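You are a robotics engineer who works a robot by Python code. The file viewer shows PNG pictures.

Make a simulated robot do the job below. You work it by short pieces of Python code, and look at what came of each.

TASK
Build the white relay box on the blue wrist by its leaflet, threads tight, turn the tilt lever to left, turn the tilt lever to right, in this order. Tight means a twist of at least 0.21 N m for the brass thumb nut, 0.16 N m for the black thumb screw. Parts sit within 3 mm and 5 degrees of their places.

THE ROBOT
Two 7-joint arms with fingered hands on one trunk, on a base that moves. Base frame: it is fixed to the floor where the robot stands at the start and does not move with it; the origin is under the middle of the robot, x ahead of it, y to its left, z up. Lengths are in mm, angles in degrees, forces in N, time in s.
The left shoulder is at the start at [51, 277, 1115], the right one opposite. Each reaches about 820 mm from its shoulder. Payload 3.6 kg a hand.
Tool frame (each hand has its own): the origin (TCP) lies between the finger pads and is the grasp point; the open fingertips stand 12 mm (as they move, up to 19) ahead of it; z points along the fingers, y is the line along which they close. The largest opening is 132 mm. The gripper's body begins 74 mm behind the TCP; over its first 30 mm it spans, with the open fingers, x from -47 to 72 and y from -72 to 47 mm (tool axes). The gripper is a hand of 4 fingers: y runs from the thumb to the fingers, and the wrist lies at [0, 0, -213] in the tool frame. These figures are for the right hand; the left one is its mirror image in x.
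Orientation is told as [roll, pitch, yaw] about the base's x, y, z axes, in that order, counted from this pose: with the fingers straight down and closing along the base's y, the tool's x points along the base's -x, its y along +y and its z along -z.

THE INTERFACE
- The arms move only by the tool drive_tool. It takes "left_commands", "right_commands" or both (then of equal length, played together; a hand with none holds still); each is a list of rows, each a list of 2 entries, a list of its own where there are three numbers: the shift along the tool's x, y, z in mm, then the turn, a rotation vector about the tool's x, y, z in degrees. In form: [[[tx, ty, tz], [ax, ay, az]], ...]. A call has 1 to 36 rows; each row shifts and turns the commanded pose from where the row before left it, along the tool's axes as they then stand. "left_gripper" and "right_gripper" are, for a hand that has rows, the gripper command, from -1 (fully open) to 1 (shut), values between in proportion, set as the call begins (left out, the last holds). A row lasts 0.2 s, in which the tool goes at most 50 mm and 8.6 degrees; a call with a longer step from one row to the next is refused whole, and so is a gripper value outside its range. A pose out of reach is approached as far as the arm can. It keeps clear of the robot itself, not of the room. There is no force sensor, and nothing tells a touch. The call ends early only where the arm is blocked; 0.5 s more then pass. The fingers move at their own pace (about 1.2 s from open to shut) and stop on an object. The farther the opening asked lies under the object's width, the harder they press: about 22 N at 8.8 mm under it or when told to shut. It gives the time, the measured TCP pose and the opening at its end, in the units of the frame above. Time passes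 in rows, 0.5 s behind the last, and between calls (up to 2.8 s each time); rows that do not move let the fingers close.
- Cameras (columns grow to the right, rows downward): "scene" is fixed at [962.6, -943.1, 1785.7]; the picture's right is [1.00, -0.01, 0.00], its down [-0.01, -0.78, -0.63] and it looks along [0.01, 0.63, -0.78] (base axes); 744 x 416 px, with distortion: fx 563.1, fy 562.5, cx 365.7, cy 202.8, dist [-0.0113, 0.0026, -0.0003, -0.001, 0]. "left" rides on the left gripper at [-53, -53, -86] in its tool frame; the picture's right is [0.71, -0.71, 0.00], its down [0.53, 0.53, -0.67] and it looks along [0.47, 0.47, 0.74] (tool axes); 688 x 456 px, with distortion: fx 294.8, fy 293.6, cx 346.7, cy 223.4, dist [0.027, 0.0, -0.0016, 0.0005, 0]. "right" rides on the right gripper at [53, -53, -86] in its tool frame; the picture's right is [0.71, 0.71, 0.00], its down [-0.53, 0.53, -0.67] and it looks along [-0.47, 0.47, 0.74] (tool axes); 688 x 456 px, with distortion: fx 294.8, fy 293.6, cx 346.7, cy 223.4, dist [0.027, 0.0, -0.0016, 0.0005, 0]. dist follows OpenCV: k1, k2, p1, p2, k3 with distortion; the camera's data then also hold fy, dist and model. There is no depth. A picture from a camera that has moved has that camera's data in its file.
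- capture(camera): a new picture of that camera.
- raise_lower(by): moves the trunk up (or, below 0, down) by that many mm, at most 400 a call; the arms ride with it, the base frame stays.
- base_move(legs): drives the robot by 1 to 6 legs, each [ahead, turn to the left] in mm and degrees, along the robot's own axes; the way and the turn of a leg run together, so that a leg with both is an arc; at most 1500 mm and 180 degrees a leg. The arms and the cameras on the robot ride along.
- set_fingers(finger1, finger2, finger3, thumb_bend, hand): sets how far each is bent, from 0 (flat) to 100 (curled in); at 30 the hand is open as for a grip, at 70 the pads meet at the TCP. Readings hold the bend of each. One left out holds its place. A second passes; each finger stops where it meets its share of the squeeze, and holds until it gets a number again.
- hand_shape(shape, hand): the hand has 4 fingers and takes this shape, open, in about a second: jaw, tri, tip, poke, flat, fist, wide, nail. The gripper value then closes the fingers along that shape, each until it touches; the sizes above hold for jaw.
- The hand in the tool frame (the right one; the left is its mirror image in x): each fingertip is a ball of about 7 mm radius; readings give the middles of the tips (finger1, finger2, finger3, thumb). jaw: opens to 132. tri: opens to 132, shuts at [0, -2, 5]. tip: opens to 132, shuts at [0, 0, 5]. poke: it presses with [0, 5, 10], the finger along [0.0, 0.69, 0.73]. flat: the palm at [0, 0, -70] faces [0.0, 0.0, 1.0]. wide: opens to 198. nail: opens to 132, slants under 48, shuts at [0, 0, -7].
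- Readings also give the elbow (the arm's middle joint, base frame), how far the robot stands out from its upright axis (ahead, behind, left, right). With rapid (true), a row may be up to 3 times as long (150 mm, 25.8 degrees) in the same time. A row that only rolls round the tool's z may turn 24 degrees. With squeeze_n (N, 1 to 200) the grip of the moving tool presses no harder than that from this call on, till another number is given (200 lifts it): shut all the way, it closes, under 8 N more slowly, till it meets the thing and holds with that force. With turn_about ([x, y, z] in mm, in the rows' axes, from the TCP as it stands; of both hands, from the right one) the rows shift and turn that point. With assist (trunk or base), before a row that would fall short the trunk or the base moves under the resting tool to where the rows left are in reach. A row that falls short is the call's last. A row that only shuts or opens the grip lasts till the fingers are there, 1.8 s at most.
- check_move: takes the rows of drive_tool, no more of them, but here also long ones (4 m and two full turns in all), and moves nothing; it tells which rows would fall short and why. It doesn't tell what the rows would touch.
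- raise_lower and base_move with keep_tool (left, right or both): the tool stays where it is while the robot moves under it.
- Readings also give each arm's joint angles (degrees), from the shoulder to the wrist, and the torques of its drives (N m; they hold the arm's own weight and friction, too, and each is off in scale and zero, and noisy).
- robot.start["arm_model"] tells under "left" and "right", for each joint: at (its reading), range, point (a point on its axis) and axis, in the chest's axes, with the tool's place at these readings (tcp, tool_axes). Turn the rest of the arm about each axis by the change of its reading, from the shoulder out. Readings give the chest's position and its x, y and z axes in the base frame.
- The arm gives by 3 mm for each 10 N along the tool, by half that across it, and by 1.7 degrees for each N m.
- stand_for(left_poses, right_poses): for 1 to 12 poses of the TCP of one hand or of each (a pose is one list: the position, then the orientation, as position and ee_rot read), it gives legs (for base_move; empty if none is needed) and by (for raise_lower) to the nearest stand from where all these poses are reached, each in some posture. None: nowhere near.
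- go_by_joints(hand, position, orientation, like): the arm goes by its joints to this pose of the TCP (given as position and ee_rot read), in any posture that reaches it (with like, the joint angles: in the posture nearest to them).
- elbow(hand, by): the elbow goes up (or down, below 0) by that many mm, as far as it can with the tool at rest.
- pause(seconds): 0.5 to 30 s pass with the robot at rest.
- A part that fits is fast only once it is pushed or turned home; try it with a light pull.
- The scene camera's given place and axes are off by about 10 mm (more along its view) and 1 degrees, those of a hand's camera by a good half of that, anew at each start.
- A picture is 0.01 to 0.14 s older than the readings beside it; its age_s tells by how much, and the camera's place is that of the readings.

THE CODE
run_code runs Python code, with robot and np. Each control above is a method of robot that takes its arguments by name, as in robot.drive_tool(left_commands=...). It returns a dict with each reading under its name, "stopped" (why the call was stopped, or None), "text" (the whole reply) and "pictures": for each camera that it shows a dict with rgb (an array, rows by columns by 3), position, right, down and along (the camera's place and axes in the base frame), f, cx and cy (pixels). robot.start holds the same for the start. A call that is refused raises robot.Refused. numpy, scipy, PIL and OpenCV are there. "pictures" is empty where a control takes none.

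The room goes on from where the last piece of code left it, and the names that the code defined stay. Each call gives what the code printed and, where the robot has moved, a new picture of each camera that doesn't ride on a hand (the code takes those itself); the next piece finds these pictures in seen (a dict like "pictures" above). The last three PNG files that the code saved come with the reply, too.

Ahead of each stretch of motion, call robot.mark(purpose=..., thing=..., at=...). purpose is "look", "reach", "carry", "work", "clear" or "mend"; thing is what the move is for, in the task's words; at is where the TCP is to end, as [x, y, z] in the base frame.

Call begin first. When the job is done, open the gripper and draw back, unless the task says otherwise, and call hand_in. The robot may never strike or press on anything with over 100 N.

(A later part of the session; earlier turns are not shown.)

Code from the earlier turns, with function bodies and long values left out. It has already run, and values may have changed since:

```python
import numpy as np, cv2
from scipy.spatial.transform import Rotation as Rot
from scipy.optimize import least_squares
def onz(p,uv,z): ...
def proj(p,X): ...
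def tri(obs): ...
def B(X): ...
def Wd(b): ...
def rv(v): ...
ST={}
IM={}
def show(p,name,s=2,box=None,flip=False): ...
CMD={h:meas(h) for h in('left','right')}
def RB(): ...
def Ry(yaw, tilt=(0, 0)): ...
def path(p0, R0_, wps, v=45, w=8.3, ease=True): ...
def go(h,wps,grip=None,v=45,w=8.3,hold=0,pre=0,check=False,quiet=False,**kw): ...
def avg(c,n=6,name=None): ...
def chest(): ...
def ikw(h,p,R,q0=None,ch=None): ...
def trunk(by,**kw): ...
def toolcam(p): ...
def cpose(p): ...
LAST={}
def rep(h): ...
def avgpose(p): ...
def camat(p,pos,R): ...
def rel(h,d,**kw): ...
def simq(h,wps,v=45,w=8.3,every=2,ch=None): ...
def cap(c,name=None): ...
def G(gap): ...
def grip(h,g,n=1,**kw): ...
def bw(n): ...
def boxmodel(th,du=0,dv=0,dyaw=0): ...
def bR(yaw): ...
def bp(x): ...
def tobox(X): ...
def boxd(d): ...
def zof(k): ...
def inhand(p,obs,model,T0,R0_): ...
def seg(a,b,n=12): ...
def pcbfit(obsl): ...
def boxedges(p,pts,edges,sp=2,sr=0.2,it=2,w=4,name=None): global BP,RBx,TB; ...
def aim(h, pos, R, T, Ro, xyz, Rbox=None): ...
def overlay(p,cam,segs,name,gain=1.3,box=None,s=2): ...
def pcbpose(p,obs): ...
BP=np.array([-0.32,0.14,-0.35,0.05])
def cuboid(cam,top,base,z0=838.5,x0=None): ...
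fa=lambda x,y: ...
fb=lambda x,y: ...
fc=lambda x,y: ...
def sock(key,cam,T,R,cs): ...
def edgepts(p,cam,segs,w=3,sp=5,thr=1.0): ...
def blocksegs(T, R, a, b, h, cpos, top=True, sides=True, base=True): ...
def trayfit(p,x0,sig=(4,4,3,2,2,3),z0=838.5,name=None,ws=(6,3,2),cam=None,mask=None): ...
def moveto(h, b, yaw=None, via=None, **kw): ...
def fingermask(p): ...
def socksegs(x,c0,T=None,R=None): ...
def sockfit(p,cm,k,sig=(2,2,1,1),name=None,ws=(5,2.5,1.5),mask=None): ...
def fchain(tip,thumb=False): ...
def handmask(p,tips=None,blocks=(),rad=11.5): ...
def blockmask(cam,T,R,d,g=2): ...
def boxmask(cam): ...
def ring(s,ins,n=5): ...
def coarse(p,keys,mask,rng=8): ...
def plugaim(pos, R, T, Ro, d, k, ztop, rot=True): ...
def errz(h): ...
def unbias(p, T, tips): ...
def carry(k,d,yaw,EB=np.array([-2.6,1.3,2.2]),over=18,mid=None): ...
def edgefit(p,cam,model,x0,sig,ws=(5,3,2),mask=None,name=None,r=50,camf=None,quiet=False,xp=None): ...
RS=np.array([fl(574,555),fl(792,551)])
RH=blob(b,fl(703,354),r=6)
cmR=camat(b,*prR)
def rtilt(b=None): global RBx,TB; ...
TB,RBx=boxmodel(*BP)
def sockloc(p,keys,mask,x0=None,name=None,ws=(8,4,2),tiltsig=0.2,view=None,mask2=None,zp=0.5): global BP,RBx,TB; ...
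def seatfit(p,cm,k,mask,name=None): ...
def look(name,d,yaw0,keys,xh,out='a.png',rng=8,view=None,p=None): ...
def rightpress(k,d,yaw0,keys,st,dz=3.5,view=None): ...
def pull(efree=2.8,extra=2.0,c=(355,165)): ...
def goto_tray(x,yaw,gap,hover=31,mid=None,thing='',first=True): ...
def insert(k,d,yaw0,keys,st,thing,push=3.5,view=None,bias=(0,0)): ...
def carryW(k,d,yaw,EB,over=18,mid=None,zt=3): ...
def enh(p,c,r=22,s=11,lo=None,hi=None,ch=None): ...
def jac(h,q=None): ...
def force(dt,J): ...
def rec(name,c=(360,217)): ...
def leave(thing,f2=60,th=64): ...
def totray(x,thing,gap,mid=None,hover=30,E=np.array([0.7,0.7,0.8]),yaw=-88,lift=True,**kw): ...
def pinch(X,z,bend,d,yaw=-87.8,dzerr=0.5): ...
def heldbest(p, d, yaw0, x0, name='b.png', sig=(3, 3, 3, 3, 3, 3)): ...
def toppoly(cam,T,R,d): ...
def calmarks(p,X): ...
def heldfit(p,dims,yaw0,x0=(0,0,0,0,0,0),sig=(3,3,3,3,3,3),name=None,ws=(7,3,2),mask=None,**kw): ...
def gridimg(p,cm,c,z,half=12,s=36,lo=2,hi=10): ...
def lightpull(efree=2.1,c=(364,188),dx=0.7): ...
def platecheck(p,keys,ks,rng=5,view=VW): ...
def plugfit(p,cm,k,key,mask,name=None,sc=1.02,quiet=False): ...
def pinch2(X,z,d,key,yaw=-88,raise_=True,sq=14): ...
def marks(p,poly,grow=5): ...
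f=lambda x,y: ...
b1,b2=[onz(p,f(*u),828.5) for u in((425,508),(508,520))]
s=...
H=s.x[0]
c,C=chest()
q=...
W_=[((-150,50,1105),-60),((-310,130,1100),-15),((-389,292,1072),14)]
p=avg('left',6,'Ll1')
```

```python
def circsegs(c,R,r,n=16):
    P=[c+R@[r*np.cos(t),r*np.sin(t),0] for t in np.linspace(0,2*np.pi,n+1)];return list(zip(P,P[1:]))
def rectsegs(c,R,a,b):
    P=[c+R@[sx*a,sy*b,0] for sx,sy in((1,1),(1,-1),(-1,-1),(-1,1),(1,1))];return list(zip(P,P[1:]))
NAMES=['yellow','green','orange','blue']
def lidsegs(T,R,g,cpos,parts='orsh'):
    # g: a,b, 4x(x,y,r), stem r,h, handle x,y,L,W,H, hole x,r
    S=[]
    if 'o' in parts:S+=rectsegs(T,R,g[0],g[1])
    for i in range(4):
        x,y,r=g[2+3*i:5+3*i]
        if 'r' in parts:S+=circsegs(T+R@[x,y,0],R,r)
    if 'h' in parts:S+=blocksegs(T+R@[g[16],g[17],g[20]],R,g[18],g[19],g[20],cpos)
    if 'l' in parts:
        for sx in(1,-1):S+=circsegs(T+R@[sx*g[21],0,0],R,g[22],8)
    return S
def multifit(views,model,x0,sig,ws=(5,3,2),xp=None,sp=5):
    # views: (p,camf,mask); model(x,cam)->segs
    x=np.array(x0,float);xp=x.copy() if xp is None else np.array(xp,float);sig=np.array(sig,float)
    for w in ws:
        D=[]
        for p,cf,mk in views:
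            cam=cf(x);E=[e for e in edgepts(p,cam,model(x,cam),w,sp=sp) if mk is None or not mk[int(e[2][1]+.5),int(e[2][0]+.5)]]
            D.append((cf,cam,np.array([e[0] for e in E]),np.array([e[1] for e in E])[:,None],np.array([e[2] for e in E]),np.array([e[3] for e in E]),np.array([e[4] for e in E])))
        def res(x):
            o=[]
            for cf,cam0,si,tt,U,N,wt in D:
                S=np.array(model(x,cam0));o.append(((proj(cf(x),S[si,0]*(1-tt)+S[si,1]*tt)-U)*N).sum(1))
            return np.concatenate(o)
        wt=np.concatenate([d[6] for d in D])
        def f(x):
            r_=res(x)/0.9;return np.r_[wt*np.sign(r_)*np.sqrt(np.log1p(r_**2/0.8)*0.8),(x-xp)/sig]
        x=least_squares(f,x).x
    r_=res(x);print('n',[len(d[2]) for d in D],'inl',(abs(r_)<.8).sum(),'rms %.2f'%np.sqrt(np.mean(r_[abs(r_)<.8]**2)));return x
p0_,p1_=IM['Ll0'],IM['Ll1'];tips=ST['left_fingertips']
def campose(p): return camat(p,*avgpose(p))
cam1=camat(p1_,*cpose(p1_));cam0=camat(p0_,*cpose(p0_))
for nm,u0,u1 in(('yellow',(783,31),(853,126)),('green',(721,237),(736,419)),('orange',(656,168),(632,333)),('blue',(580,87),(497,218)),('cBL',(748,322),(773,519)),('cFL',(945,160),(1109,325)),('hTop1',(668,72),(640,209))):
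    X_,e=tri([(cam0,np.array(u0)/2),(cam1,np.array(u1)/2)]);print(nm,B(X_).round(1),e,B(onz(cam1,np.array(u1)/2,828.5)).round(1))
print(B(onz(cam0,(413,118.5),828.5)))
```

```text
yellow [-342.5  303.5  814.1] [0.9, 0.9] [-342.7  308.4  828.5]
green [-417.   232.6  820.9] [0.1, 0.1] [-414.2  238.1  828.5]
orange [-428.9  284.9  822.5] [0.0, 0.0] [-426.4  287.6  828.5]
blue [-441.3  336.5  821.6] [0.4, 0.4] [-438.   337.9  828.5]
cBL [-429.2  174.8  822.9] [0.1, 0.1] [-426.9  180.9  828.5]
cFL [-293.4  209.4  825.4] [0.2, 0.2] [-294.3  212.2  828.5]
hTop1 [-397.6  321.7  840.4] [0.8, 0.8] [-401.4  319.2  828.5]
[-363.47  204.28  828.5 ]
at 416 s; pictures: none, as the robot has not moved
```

```python
g0=np.array([104.8,69.3, 0,-42,23, -54,42.5,15.5, 0,42.5,15.5, 54,42.5,15.5, 6.5,11, 0,0,60,12,19, 94.2,3.3])
def lidpose(x): return Wd((x[0],x[1],x[3])),RB()@rv([0,0,np.radians(x[2])])
def model(x,cam): return lidsegs(*lidpose(x),x[4:27],np.array(cam['position']),'orhl')
P0=cpose(p0_);mk0=handmask(p0_,tips);mk1=handmask(p1_,tips)
views=[(p1_,lambda x:cam1,mk1),(p0_,lambda x:camat(p0_,P0[0]+x[27:30],rv(np.radians(x[30:33]))@P0[1]),mk0)]
x0=np.r_[-386.3,295,103.4,824.5,g0,0,0,0,0,0,0]
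sig=np.r_[3,3,2,3, .6,.5, 2,2,2, 2,2,2, 2,2,2, 2,2,2, 1,1, 2,2,4,2,3, .3,.5, 1,1,1,.3,.3,.3]
xl=multifit(views,model,x0,sig,ws=(8,5,3,2));print(xl[:4].round(2),xl[4:27].round(1),xl[27:].round(2))
overlay(p1_,cam1,[seg(a,b,4) for a,b in model(xl,cam1)],'a.png',gain=1.5,box=(140,0,570,280),s=3)
```

```text
n [222, 202] inl 420 rms 0.21
[-385.02  296.2   103.35  826.17] [104.6  69.8   0.2 -41.9  23.  -51.8  44.1  14.8   0.2  44.   14.8  52.2  44.1  14.8   6.5  11.    0.1   0.5  58.7  13.4  17.8  94.3   3. ] [ 0.07  0.2  -0.66 -0.02 -0.14 -0.03]
at 416 s; pictures: a.png
```

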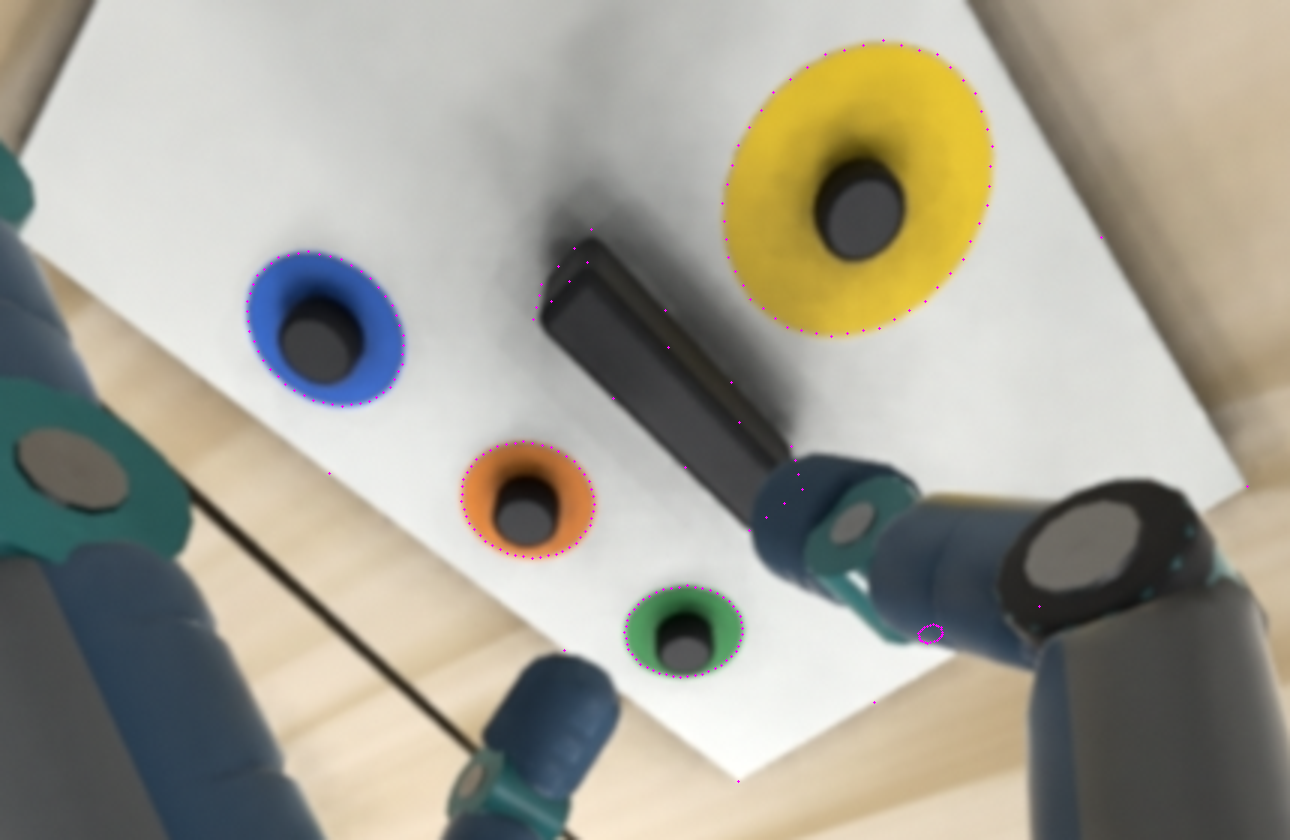

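```python
LG=xl[4:27].copy();LG[2:14]=[0,-42,23,-52,44,14.8,0,44,14.8,52,44,14.8];LG[16:18]=0,0.3
r=moveto('left',(xl[0],xl[1],843.6),13.35,via=14,v=25)
p=avg('left',4,'Ll2');show(p['rgb']*1.1,'a.png',2)
def lidfit(p,x0,name=None,parts='orhl',ws=(5,3,2),tips=None,sig=(3,3,3,2,2,2),yaw0=-90):
    # lid in the tool frame: top centre and small turn from square (yaw0: hand's yaw relative to the lid)
    tc=toolcam(p);R00=Ry(yaw0).T@RB();c0=np.array(tc['position']);pose=lambda x:(np.array(x[:3]),rv(np.radians(x[3:6]))@R00)
    md=lambda x,cam:lidsegs(*pose(x),LG,c0,parts)
    x=multifit([(p,lambda x:tc,handmask(p,tips))],md,x0,sig,ws);print('lid in hand',x.round(2))
    if name:overlay(p,tc,[seg(a,b,4) for a,b in md(x,tc)],name,gain=1.3,box=(100,0,600,330),s=2)
    return (*pose(x),x)
TL,RL,xt=lidfit(p,[0,0,18.5,0,0,0],'b.png')
```

```text
left joints allow a turn about the tool's z of: [100.0, -240.0]
left B [-385.68  295.39  843.34] yaw 13.4 err [-0.17 -0.36 -0.06] rot [ 0.11 -0.24  0.1 ] read [-0.3 -1.1 -0.1] gap 30.6 q [ 71.  42. -74.  35. -89.  76. -71.]
n [166] inl 152 rms 0.42
lid in hand [-0.54 -0.02 15.13 -0.01  0.21 -0.01]
at 417 s; pictures: scene, a.png, b.png
```

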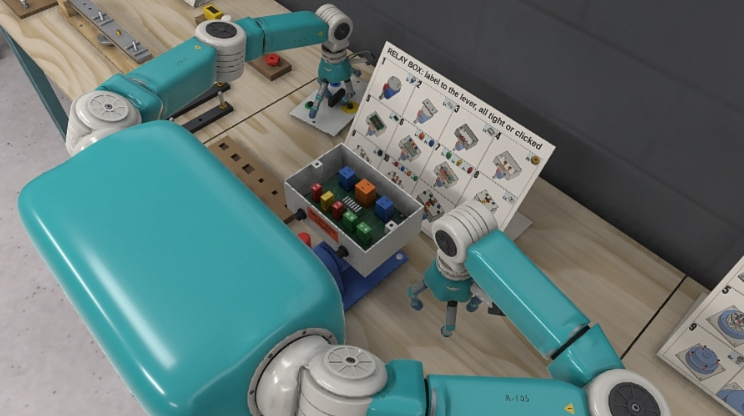

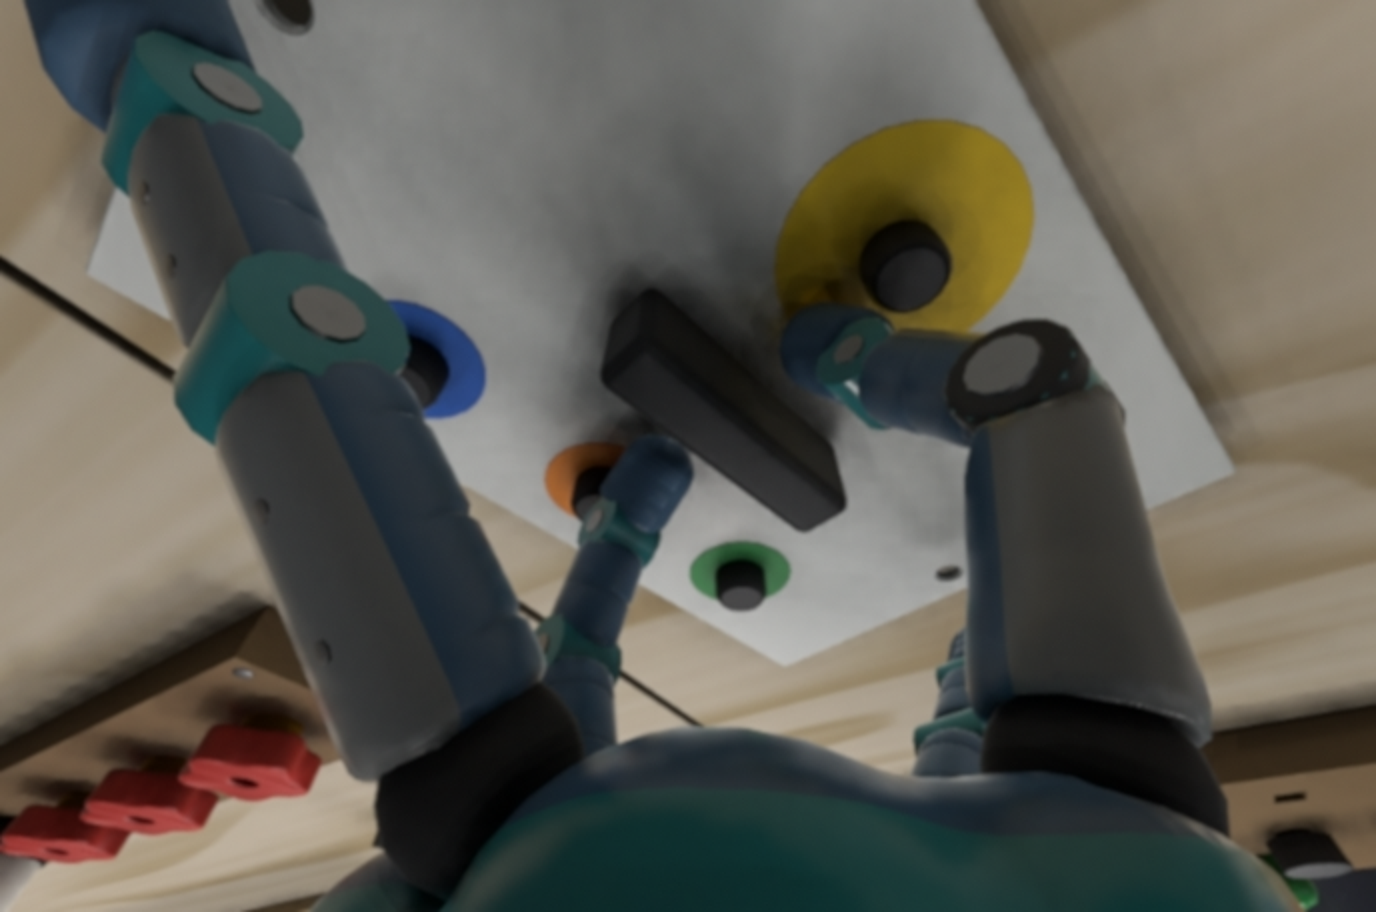

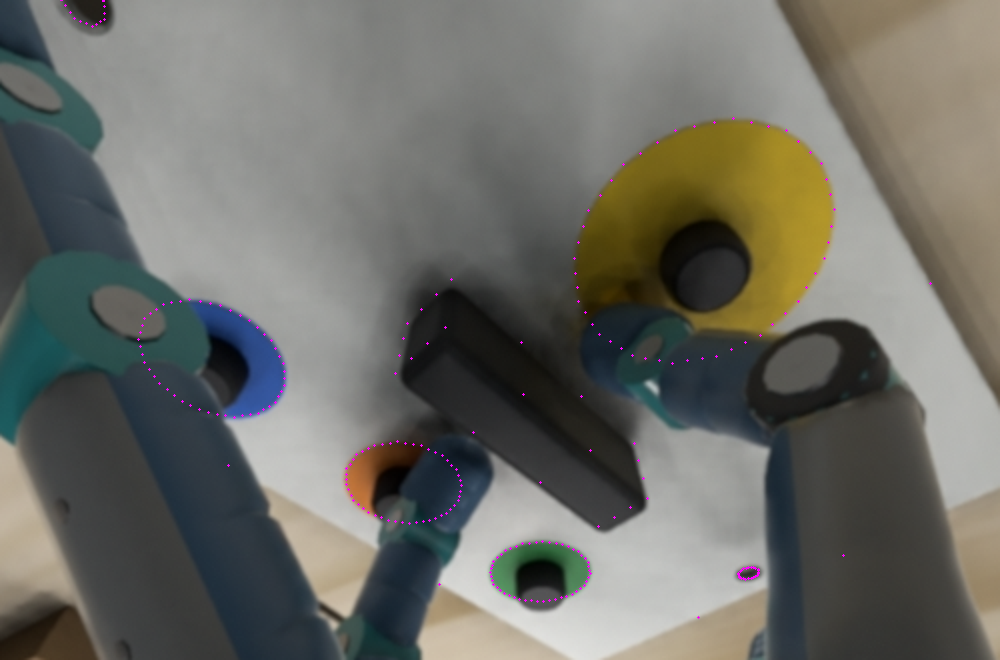

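```python
r=rel('left',[0.2,0.3,2.2],v=5,quiet=True)
r=grip('left',1,squeeze_n=16)
p=avg('left',4,'Ll3');TL,RL,xt=lidfit(p,[0,0,17,0,0,0])
robot.mark(purpose='carry',thing='lid',at=[float(v) for v in bw([0,0,22])])
c0=B(CMD['left'][0]);r=go('left',[(c0+[0,0,12],None,6),(c0+[6,-14,60],None,28)])
p=avg('left',4,'Ll4');TL,RL,xt=lidfit(p,xt,'b.png');print(ST['left_fingertips'],ST['left_bend'])
```

```text
left joints allow a turn about the tool's z of: [100.0, -240.0]
left t 419.1 gap 10.3 [14.0, 68.0, 14.0, 67.0] [[-87.7, 0.0, -3.0], [-0.5, 10.8, 5.2], [88.3, 0.3, -3.2], [0.1, -10.7, 5.0]]
n [154] inl 135 rms 0.35
lid in hand [-0.28  0.9  16.99 -0.04  0.22  0.11]
left joints allow a turn about the tool's z of: [110.0, -230.0]
left B [-379.5   281.05  905.98] yaw 13.5 err [-0.19 -1.    0.39] rot [ 0.23 -0.14  0.16] read [ 0.3 -1.7  1. ] gap 10.2 q [ 74.  51. -74.  52. -88.  82. -62.]
n [150] inl 128 rms 0.38
lid in hand [-0.24  0.91 17.05  0.45  0.51  0.01]
[[-76.3, 0.3, 3.8], [-0.5, 10.8, 5.2], [75.3, -0.4, 3.8], [0.1, -10.7, 5.0]] [27.0, 68.0, 27.0, 67.0]
at 420 s; pictures: scene, b.png
```

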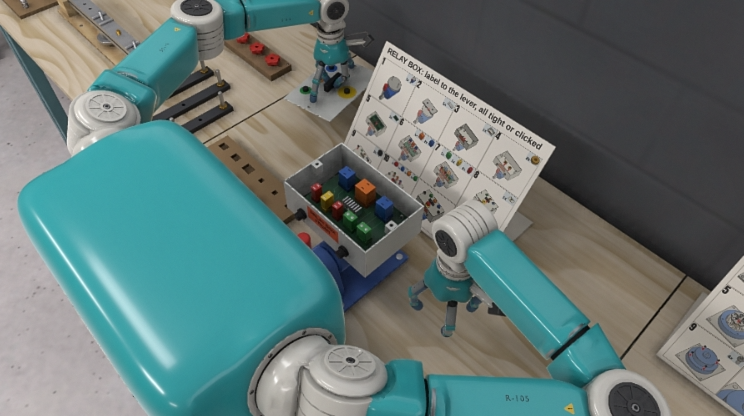

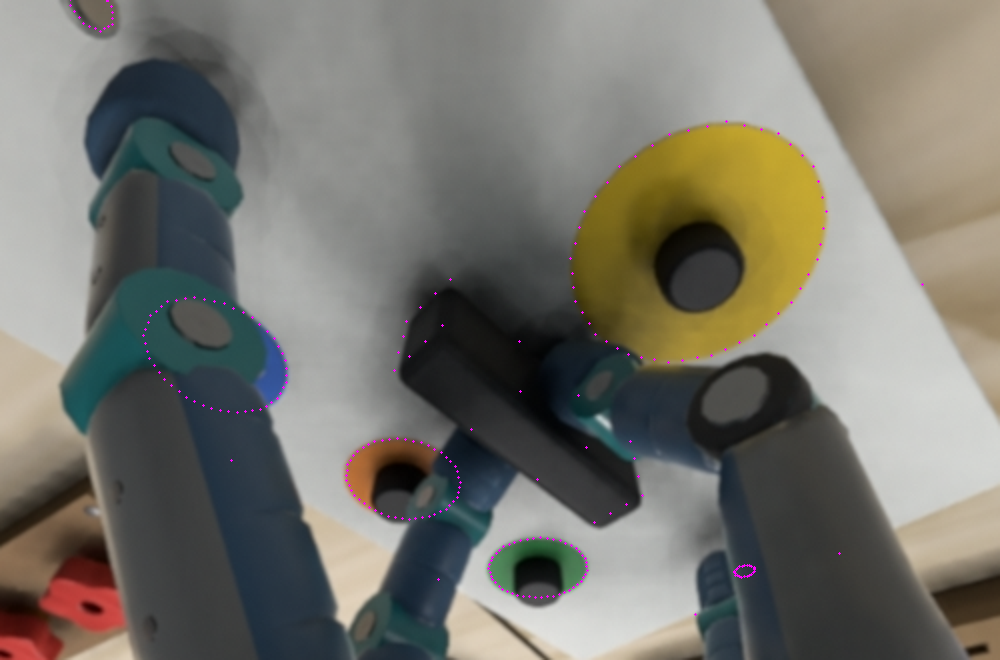

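```python
r=trunk(170);rep('left');rep('right')
tg=bp([0,-0.9,17+3+17])
W_=[((-335,135,1096),0),((-230,45,1102),-42),((-110,16,1100),bR(-90)),(tg+[-8,0,18],bR(-90),40),(tg,bR(-90),12)]
simq('left',W_,every=3)
r=go('left',W_,w=8.3)
p=avg('left',6,'Ll5');TL,RL,xt=lidfit(p,xt,'b.png');rtilt()
pos,R=avgpose(p);print('lid in box',tobox(pos+R@TL),np.degrees(Rot.from_matrix(RBx.T@R@RL).as_rotvec()))
b=avg('right',8,'Rl5');show(b['rgb']*1.3,'c.png',6,(250,235,450,400),flip=True)
```

```text
['time_s: 423.1', 'trunk travel left (down, up): [-615.0, 60.0]', 'robot x, y, heading: [724.4, -562.9, 42.5]', 'chest position: [724.6, -561.0, 1340.3]']
left B [-379.68  282.21 1073.14] yaw 13.5 err [ 0.16  1.54 -0.46] rot [-0.12 -0.    0.08] read [0. 0. 0.] gap 10.2 q [ 73.  49. -73.  49. -89.  82. -63.]
right B [ 229.48   15.12 1121.57] yaw 46.0 err [-0.32 -0.56  0.37] rot [-0.1  -0.02 -0.06] read [0. 0. 0.] gap 71.3 q [ 61.  60. -57. 133.  85. -96. -52.]
1 [-369.  244. 1079.] [ 71.  57. -73.  67. -89.  81. -57.] 0.2 [-454.  -30. 1335.] 261
4 [-335.  135. 1096.] [ 68.  73. -72. 103. -90.  80. -46.] 0.0 [-511.  -89. 1360.] 308
7 [-283.   90. 1099.] [ 68.  72. -72. 116. -92.  80. -53.] 0.0 [-508.  -85. 1361.] 326
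10 [-230.   45. 1102.] [ 70.  68. -73. 127. -94.  82. -59.] 0.0 [-493.  -67. 1357.] 357
13 [-170.   31. 1101.] [ 73.  58. -74. 127. -96.  84. -71.] 0.0 [-452.  -28. 1346.] 370
16 [-110.   16. 1100.] [ 77.  46. -76. 126. -96.  85. -84.] 0.0 [-399.    6. 1339.] 378
19 [  -9.   13. 1092.] [ 81.  27. -77. 113. -97.  87. -78.] 0.0 [-297.   36. 1325.] 351
left joints allow a turn about the tool's z of: [90.0, -260.0]
left B [   1.     13.55 1076.17] yaw -87.7 err [1.98 0.93 2.27] rot [-0.09  0.11  0.38] read [2.  1.8 2.2] gap 10.3 q [ 81.  25. -78. 111. -98.  86. -77.]
n [157] inl 142 rms 0.34
lid in hand [-0.39  0.89 17.06  0.58  1.58 -0.09]
right cam: tilt -6.14 match 0.80 res [ 4.  -0.1]
lid in box [20.01  0.79 21.  ] [-0.63  7.73  0.51]
at 428 s; pictures: scene, b.png, c.png
```

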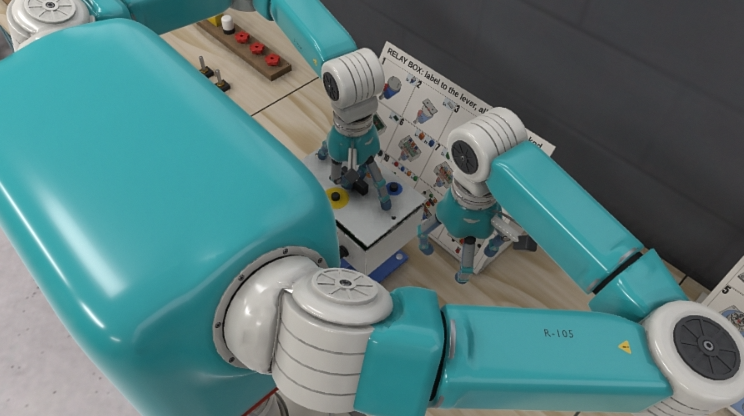

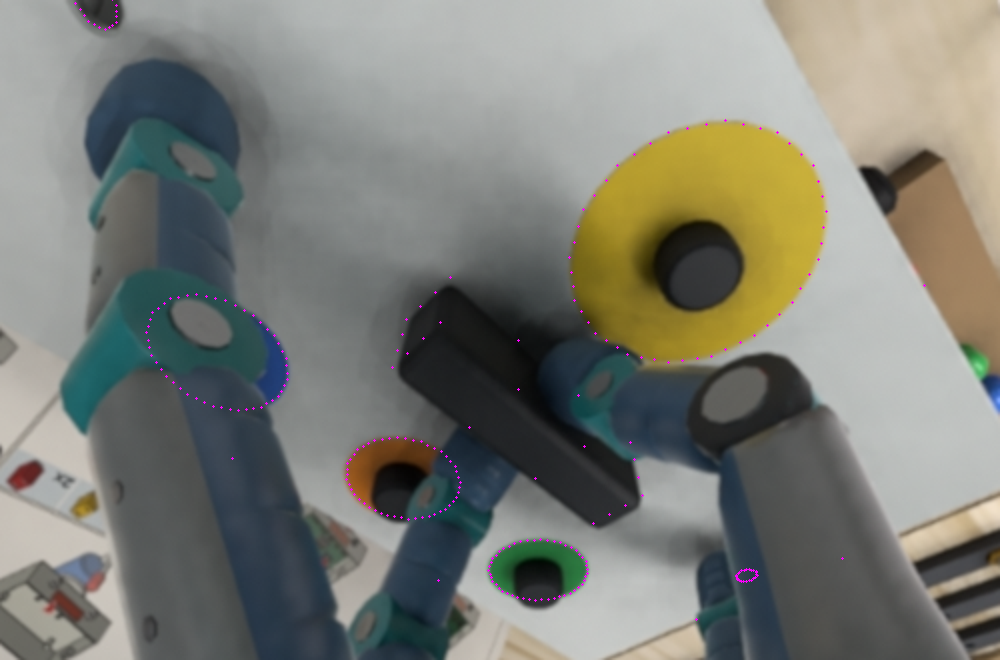

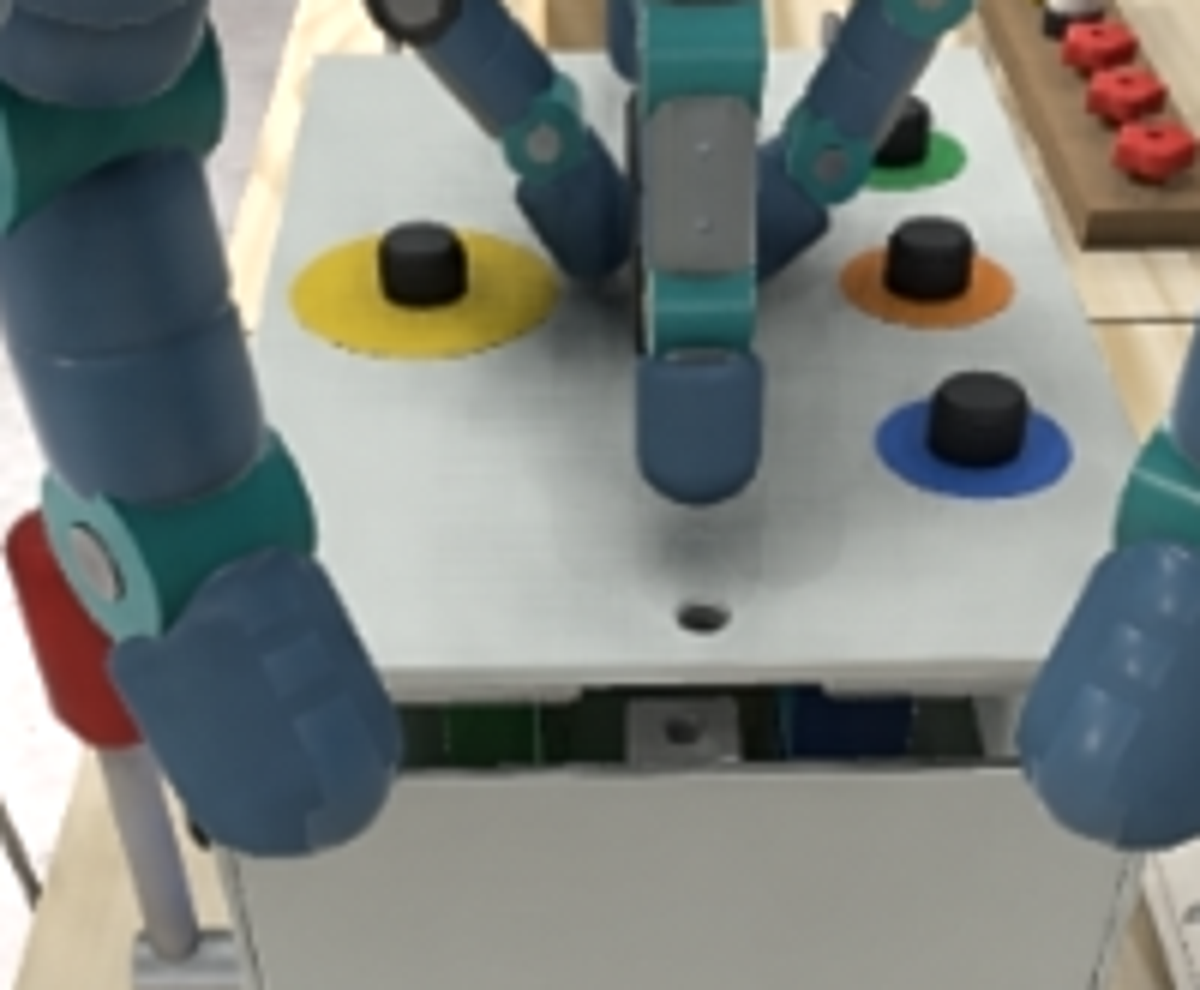

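```python
BP[0]=-0.1;TB,RBx=boxmodel(*BP)
SH=RB()@np.array([-0.4,-1.0,0.6])
def lidbox(p,TL,RL):
    pos,R=avgpose(p);T=tobox(pos+SH+R@TL);a=np.degrees(Rot.from_matrix(RBx.T@R@RL).as_rotvec());print('left cam: lid in box',T,a);return T,a
T_,a_=lidbox(p,TL,RL)
print(RS,RH)
print({k:(np.round(v,2) if k!='rgb' else None) for k,v in cmR.items() if k in('position','right','down','along')},{k:np.round(IM['R37'][k],3) for k in('position','along')},{k:np.round(IM['Rl5'][k],3) for k in('position','along')})
```

```text
left cam: lid in box [ 1.9  -0.15 22.8 ] [-0.67  1.68  0.47]
[[400.25 177.75]
 [291.25 179.75]] [335.84 277.82]
{'position': array([1150.76, -556.54, 1199.25]), 'right': array([-0.73, -0.68,  0.  ]), 'down': array([-0.5 ,  0.55,  0.67]), 'along': array([-0.46,  0.49, -0.74])} {'position': array([1157.3 , -554.63, 1209.41]), 'along': array([-0.46,  0.49, -0.74])} {'position': array([1157.64, -554.23, 1208.36]), 'along': array([-0.46,  0.49, -0.74])}
at 428 s; pictures: none, as the robot has not moved
```

```python
def fingermask(cam,h,rad=11):
    pos,R=avgpose(LAST[h]);m=np.zeros((456,688),np.uint8);c0=np.array(cam['position']);al=np.array(cam['along'])
    for i,t in enumerate(ST[h+'_fingertips']):
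        ch=fchain(t,i==3)
        for a,b in zip(ch,ch[1:]):
            for X in seg(pos+R@a,pos+R@b,10):
                d=(X-c0)@al
                if d>15:cv2.circle(m,tuple(int(v) for v in proj(cam,X)[0].clip(-3000,3000)),int(rad*295/d),1,-1)
    return m>0
def boxsegsR(T,R,boss=True):
    W=lambda *a:T+R@np.array(a,float)
    S=[(W(104.8,-60,0),W(104.8,60,0)),(W(104.8,-69.3,-5),W(104.8,-69.3,-70)),(W(104.8,69.3,-5),W(104.8,69.3,-70)),(W(104.8,-66,-74.9),W(104.8,66,-74.9))]
    if boss:S+=circsegs(W(94.2,0,0),R,3.3,8)+[(W(89,-8,0),W(101,-8,0)),(W(89,8,0),W(101,8,0))]
    return S
def rlid(b,T0,a0,name='a.png',boss=True,sig=(3,3,.5,.4,.4,.6),ws=(4,2.5,1.5),x0=None):
    P=avgpose(b);cf=lambda x:camat(b,P[0]+x[6:9],rv(np.radians(x[9:12]))@P[1])
    cam=cf(np.zeros(12));mk=handmask(b)|fingermask(cam,'left')
    md=lambda x,cam:lidsegs(bw(x[:3]),RBx@rv(np.radians(x[3:6])),LG,None,'orl')+boxsegsR(TB,RBx,boss)
    xp=np.r_[T0,a0,RSH];x=multifit([(b,cf,mk)],md,xp if x0 is None else x0,np.r_[sig,1.5,1.5,1,.2,.2,.2],ws,xp=xp,sp=3)
    print('right cam: lid in box',x[:6].round(2),'shift',x[6:].round(2))
    q=dict(b);q['rgb']=np.asarray(b['rgb'])*np.where(mk,0.7,1)[...,None];overlay(q,cf(x),[seg(a_,b_,6) for a_,b_ in md(x,None)],name,gain=1.3,box=(250,190,450,400),s=5);return x
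RSH=np.r_[np.array(cmR['position'])-np.array(camat(IM['R37'],*avgpose(IM['R37']))['position']),0,0,0];print(RSH)
xr=rlid(IM['Rl5'],T_,a_,ws=(6,4,2.5,1.5))
```

```text
[0.85 0.69 0.07 0.   0.   0.  ]
n [185] inl 185 rms 0.31
right cam: lid in box [ 1.3   1.04 22.9  -0.36  1.6   0.45] shift [ 0.12  1.2  -0.15 -0.01  0.13  0.02]
at 428 s; pictures: a.png
```

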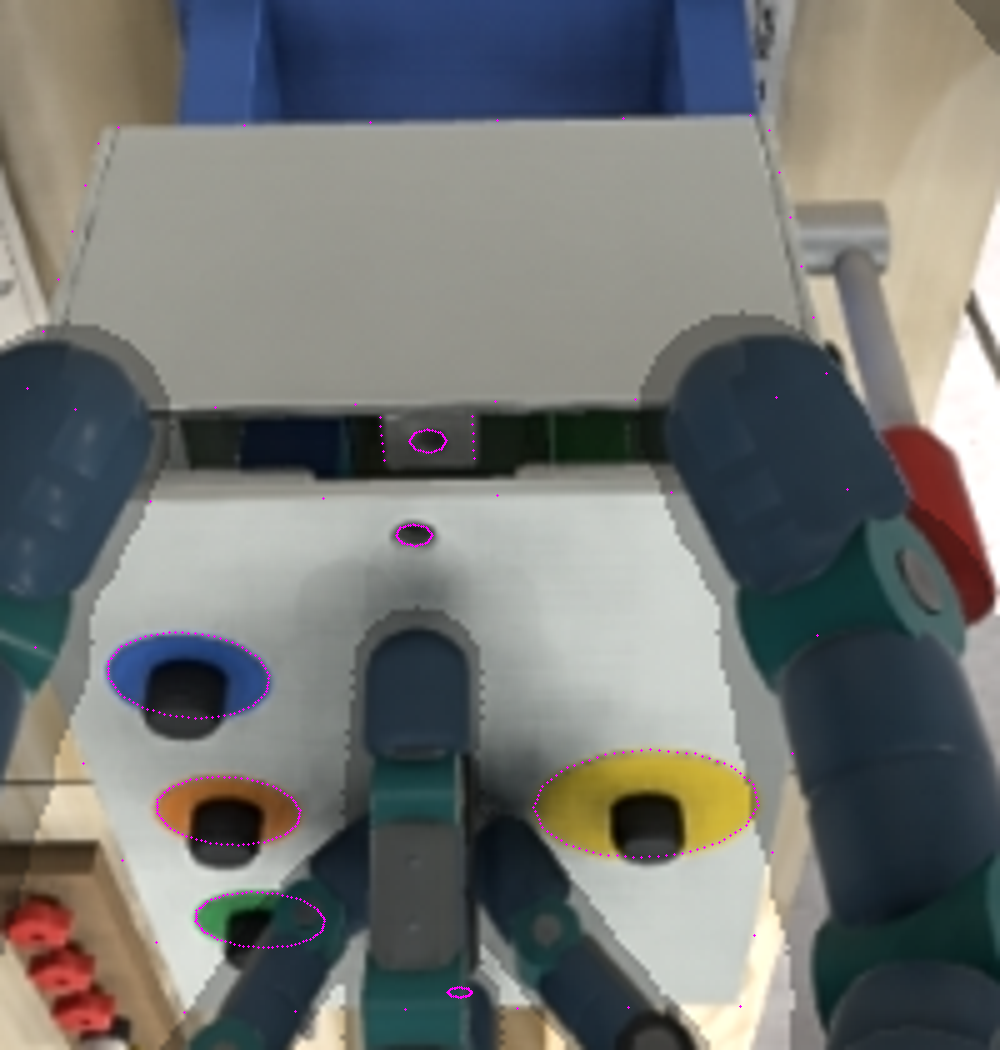

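```python
def lidaim(T,a,Tt):
    pc,Rc_=CMD['left'];pos,R=avgpose(LAST['left']);dR=RBx@rv(-np.radians(a))@RBx.T
    off=R@TL;pn=pc+(bw(Tt)-bw(T))-(dR@off-off);return B(pn),dR@Rc_
t_=lidaim([1.5,0.7,22.8],[-0.5,1.62,0.46],[0,0,11.5])
r=go('left',[(t_[0],t_[1],4.5)])
p=avg('left',6,'Ll6');TL,RL,xt=lidfit(p,xt);T_,a_=lidbox(p,TL,RL)
b=avg('right',8,'Rl6');xr=rlid(b,T_,a_,boss=False)
show(b['rgb']*1.3,'c.png',8,(270,255,420,320),flip=True)
```

```text
left joints allow a turn about the tool's z of: [90.0, -260.0]
left B [  -0.47   13.37 1064.78] yaw -88.3 err [2.45 1.67 2.21] rot [-0.11  0.03  0.27] read [2.8 2.4 2.2] gap 10.3 q [  79.   26.  -79.  112. -101.   84.  -78.]
n [154] inl 143 rms 0.35
lid in hand [-0.29  0.86 17.14  0.38  1.6  -0.1 ]
left cam: lid in box [ 0.82 -0.17 11.37] [ 0.01  0.01 -0.1 ]
n [164] inl 163 rms 0.29
right cam: lid in box [ 0.63  0.55 11.31  0.24  0.07 -0.2 ] shift [0.07 0.48 0.31 0.05 0.16 0.05]
at 429 s; pictures: scene, a.png, c.png
```

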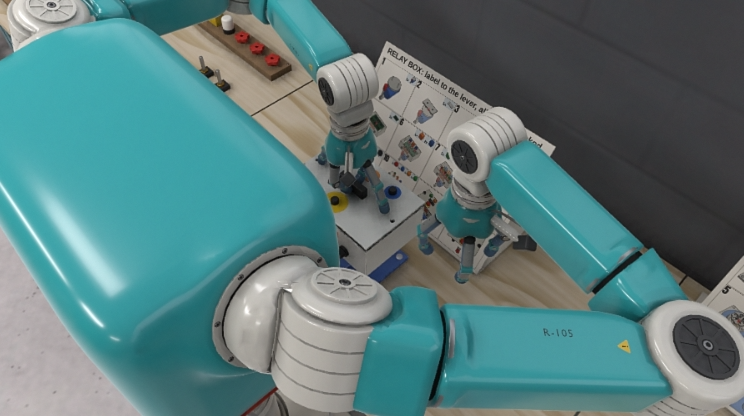

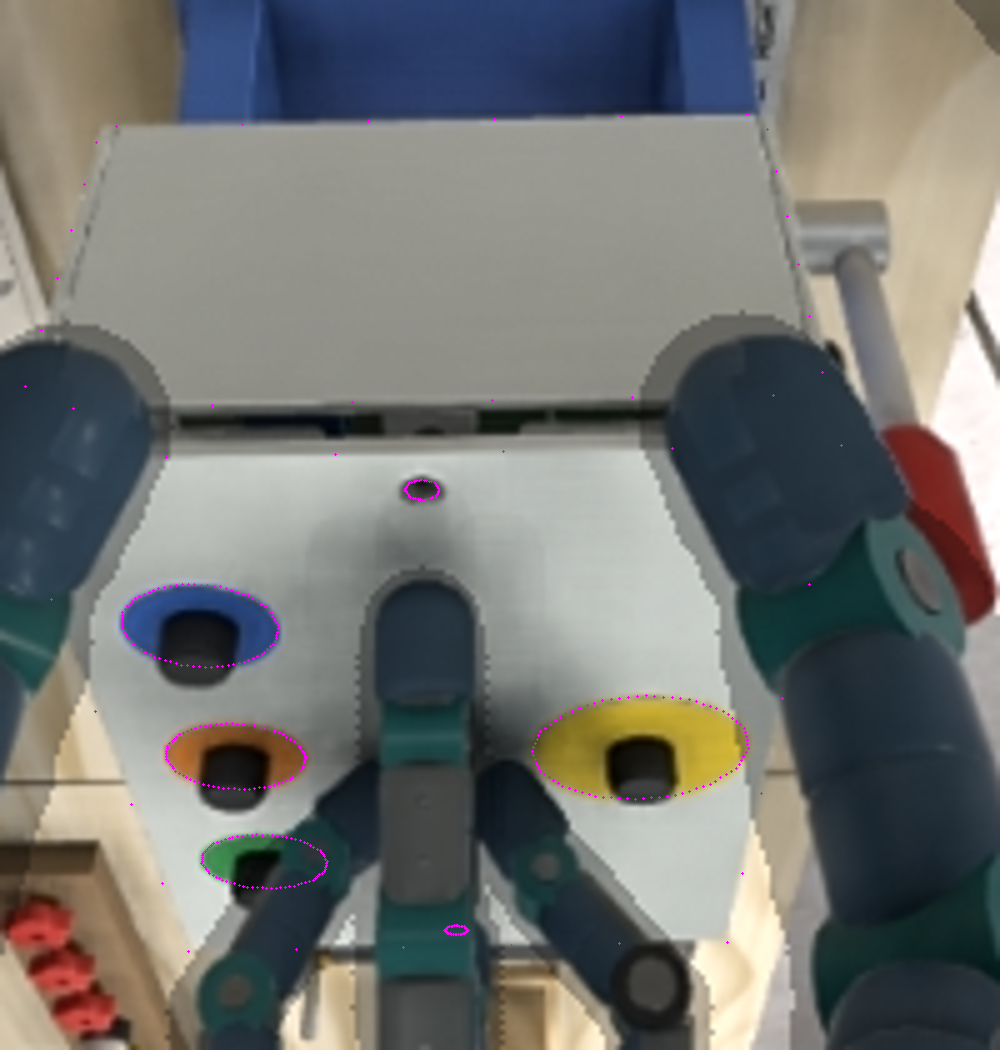

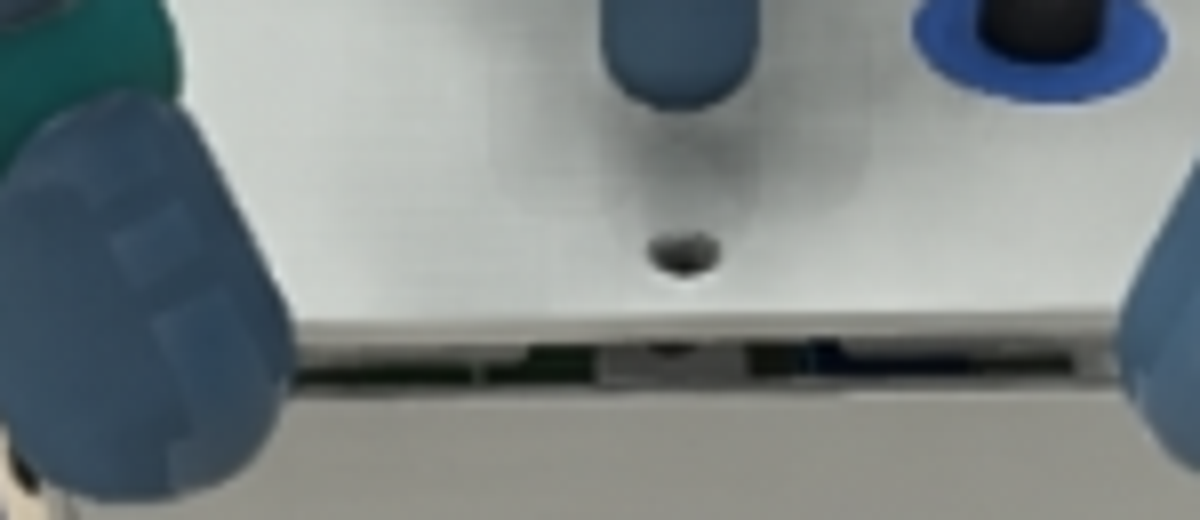

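```python
t0=np.array(ST['left_joint torques']);c0=B(CMD['left'][0])
r=go('left',[(c0+boxd([-0.8,-0.3,-2]),None,3),(c0+boxd([-1.0,-0.3,-11]),None,3)])
print('force',force(np.array(ST['left_joint torques'])-t0,jac('left')).round(1))
p=avg('left',6,'Ll7');TL,RL,xt=lidfit(p,xt);T_,a_=lidbox(p,TL,RL)
b=avg('right',8,'Rl7');xr=rlid(b,T_,a_,boss=False)
show(b['rgb']*1.3,'c.png',8,(270,255,420,320),flip=True)
s=cap('scene');s['rgb']=np.mean([cap('scene')['rgb'] for i in range(6)],0);show(s['rgb']*1.3,'b.png',8,(310,165,440,285))
```

```text
left joints allow a turn about the tool's z of: [90.0, -260.0]
left B [  -2.07   12.7  1056.57] yaw -88.2 err [1.83 1.33 5.  ] rot [-0.04 -0.05  0.34] read [1.7 2.  5.6] gap 10.8 q [  78.   26.  -80.  112. -102.   83.  -78.]
force [ 1.4  0.1 -9.9]
n [154] inl 140 rms 0.34
lid in hand [-0.31  0.74 16.58  0.63  1.79 -0.2 ]
left cam: lid in box [-0.78 -0.89  3.72] [-0.16  0.12  0.08]
n [167] inl 167 rms 0.28
right cam: lid in box [-1.26  0.39  3.83  0.08  0.17 -0.11] shift [-0.22  1.29  0.15 -0.01  0.08  0.06]
at 430 s; pictures: scene, a.png, c.png, b.png
```

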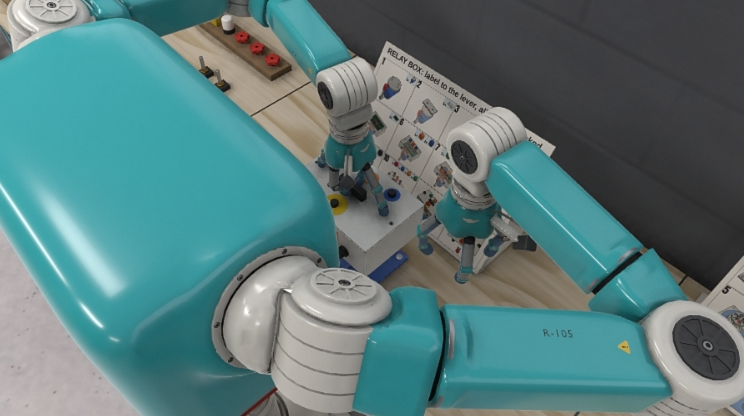

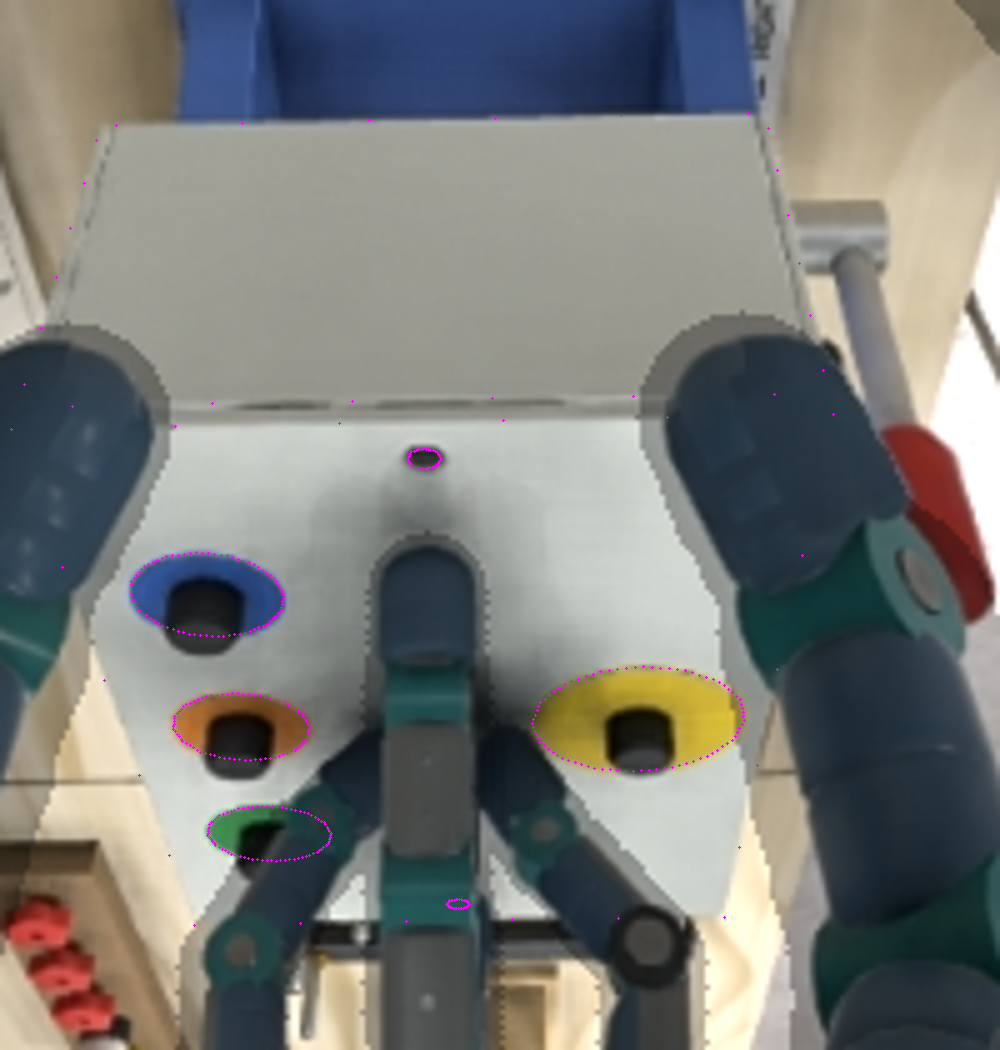

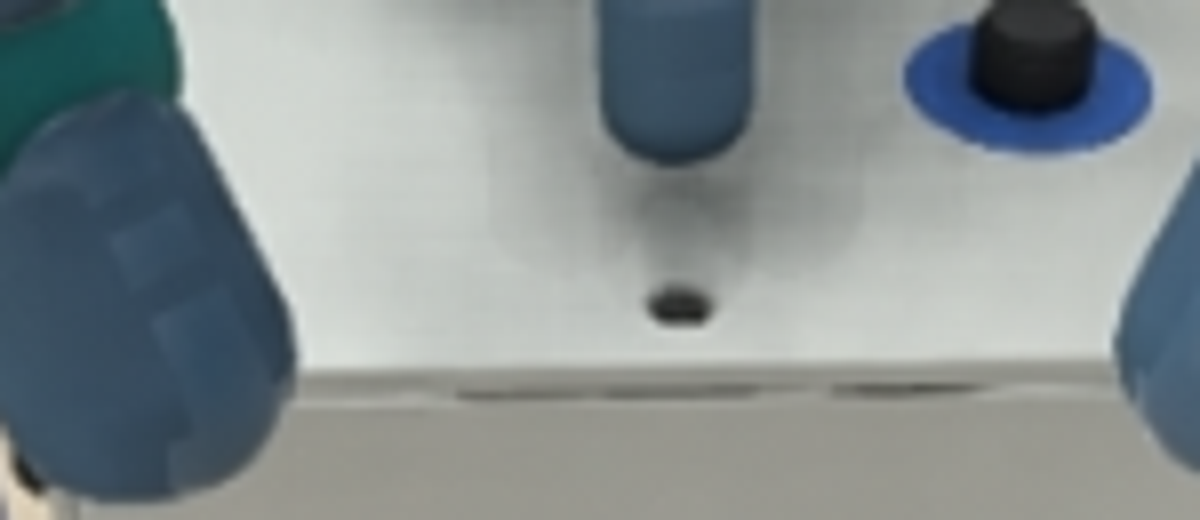

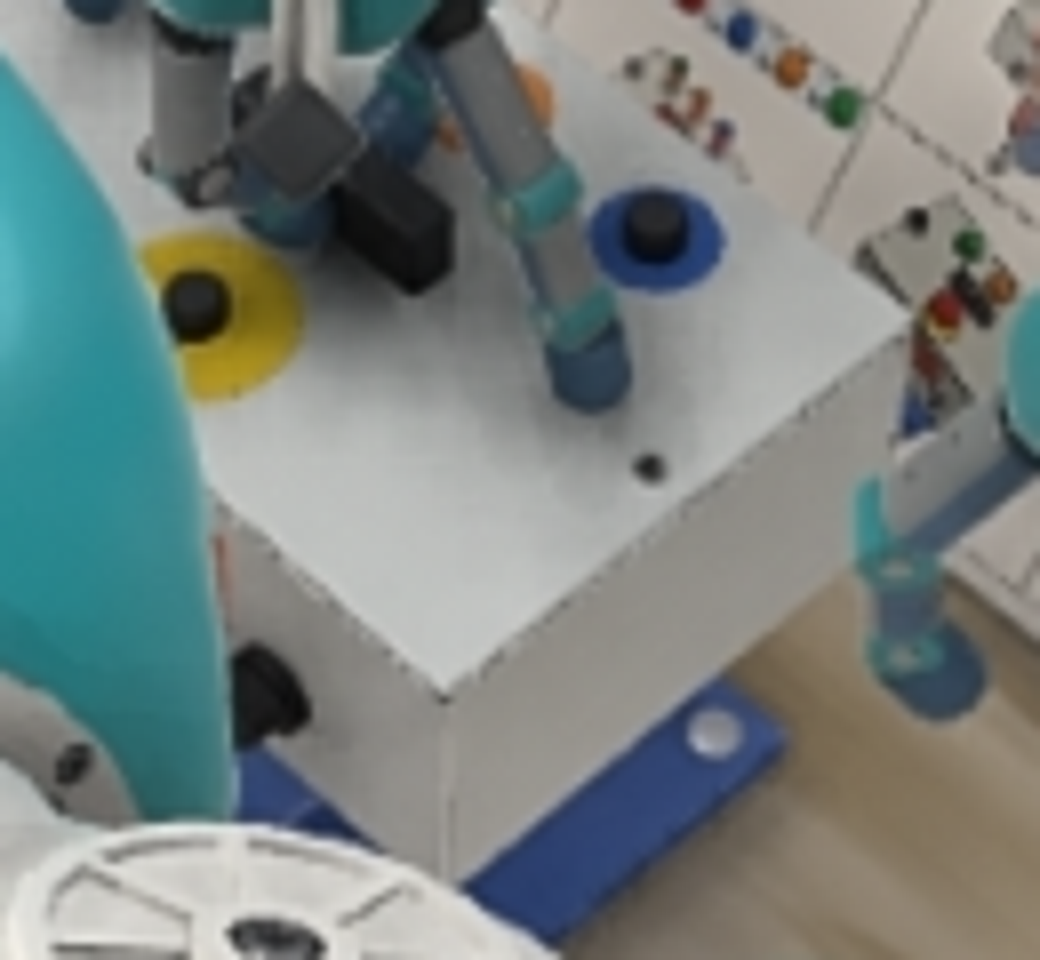

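```python
r=rel('left',boxd([1.1,0.0,2.4]),v=3)
print('force',force(np.array(ST['left_joint torques'])-t0,jac('left')).round(1))
p=avg('left',6,'Ll8');TL,RL,xt=lidfit(p,xt);T_,a_=lidbox(p,TL,RL)
b=avg('right',8,'Rl8');xr=rlid(b,T_,a_,boss=False)
show(b['rgb']*1.3,'c.png',8,(270,255,420,320),flip=True)
show(p['rgb']*1.6,'b.png',12,(110,0,190,50))
```

```text
left joints allow a turn about the tool's z of: [90.0, -260.0]
left B [  -1.4    12.91 1057.51] yaw -88.2 err [1.4  1.5  3.54] rot [-0.15  0.05  0.27] read [0.8 1.9 3.6] gap 10.8 q [  78.   26.  -80.  112. -102.   83.  -78.]
force [ 1.6  0.5 -3.6]
n [154] inl 143 rms 0.35
lid in hand [-0.2   0.71 16.77  0.57  1.72 -0.19]
left cam: lid in box [-0.23 -0.76  4.46] [-0.21  0.15  0.  ]
n [167] inl 166 rms 0.25
right cam: lid in box [-0.23  0.05  4.54  0.07  0.19 -0.12] shift [0.06 0.73 0.41 0.01 0.13 0.05]
at 431 s; pictures: scene, a.png, c.png, b.png
```

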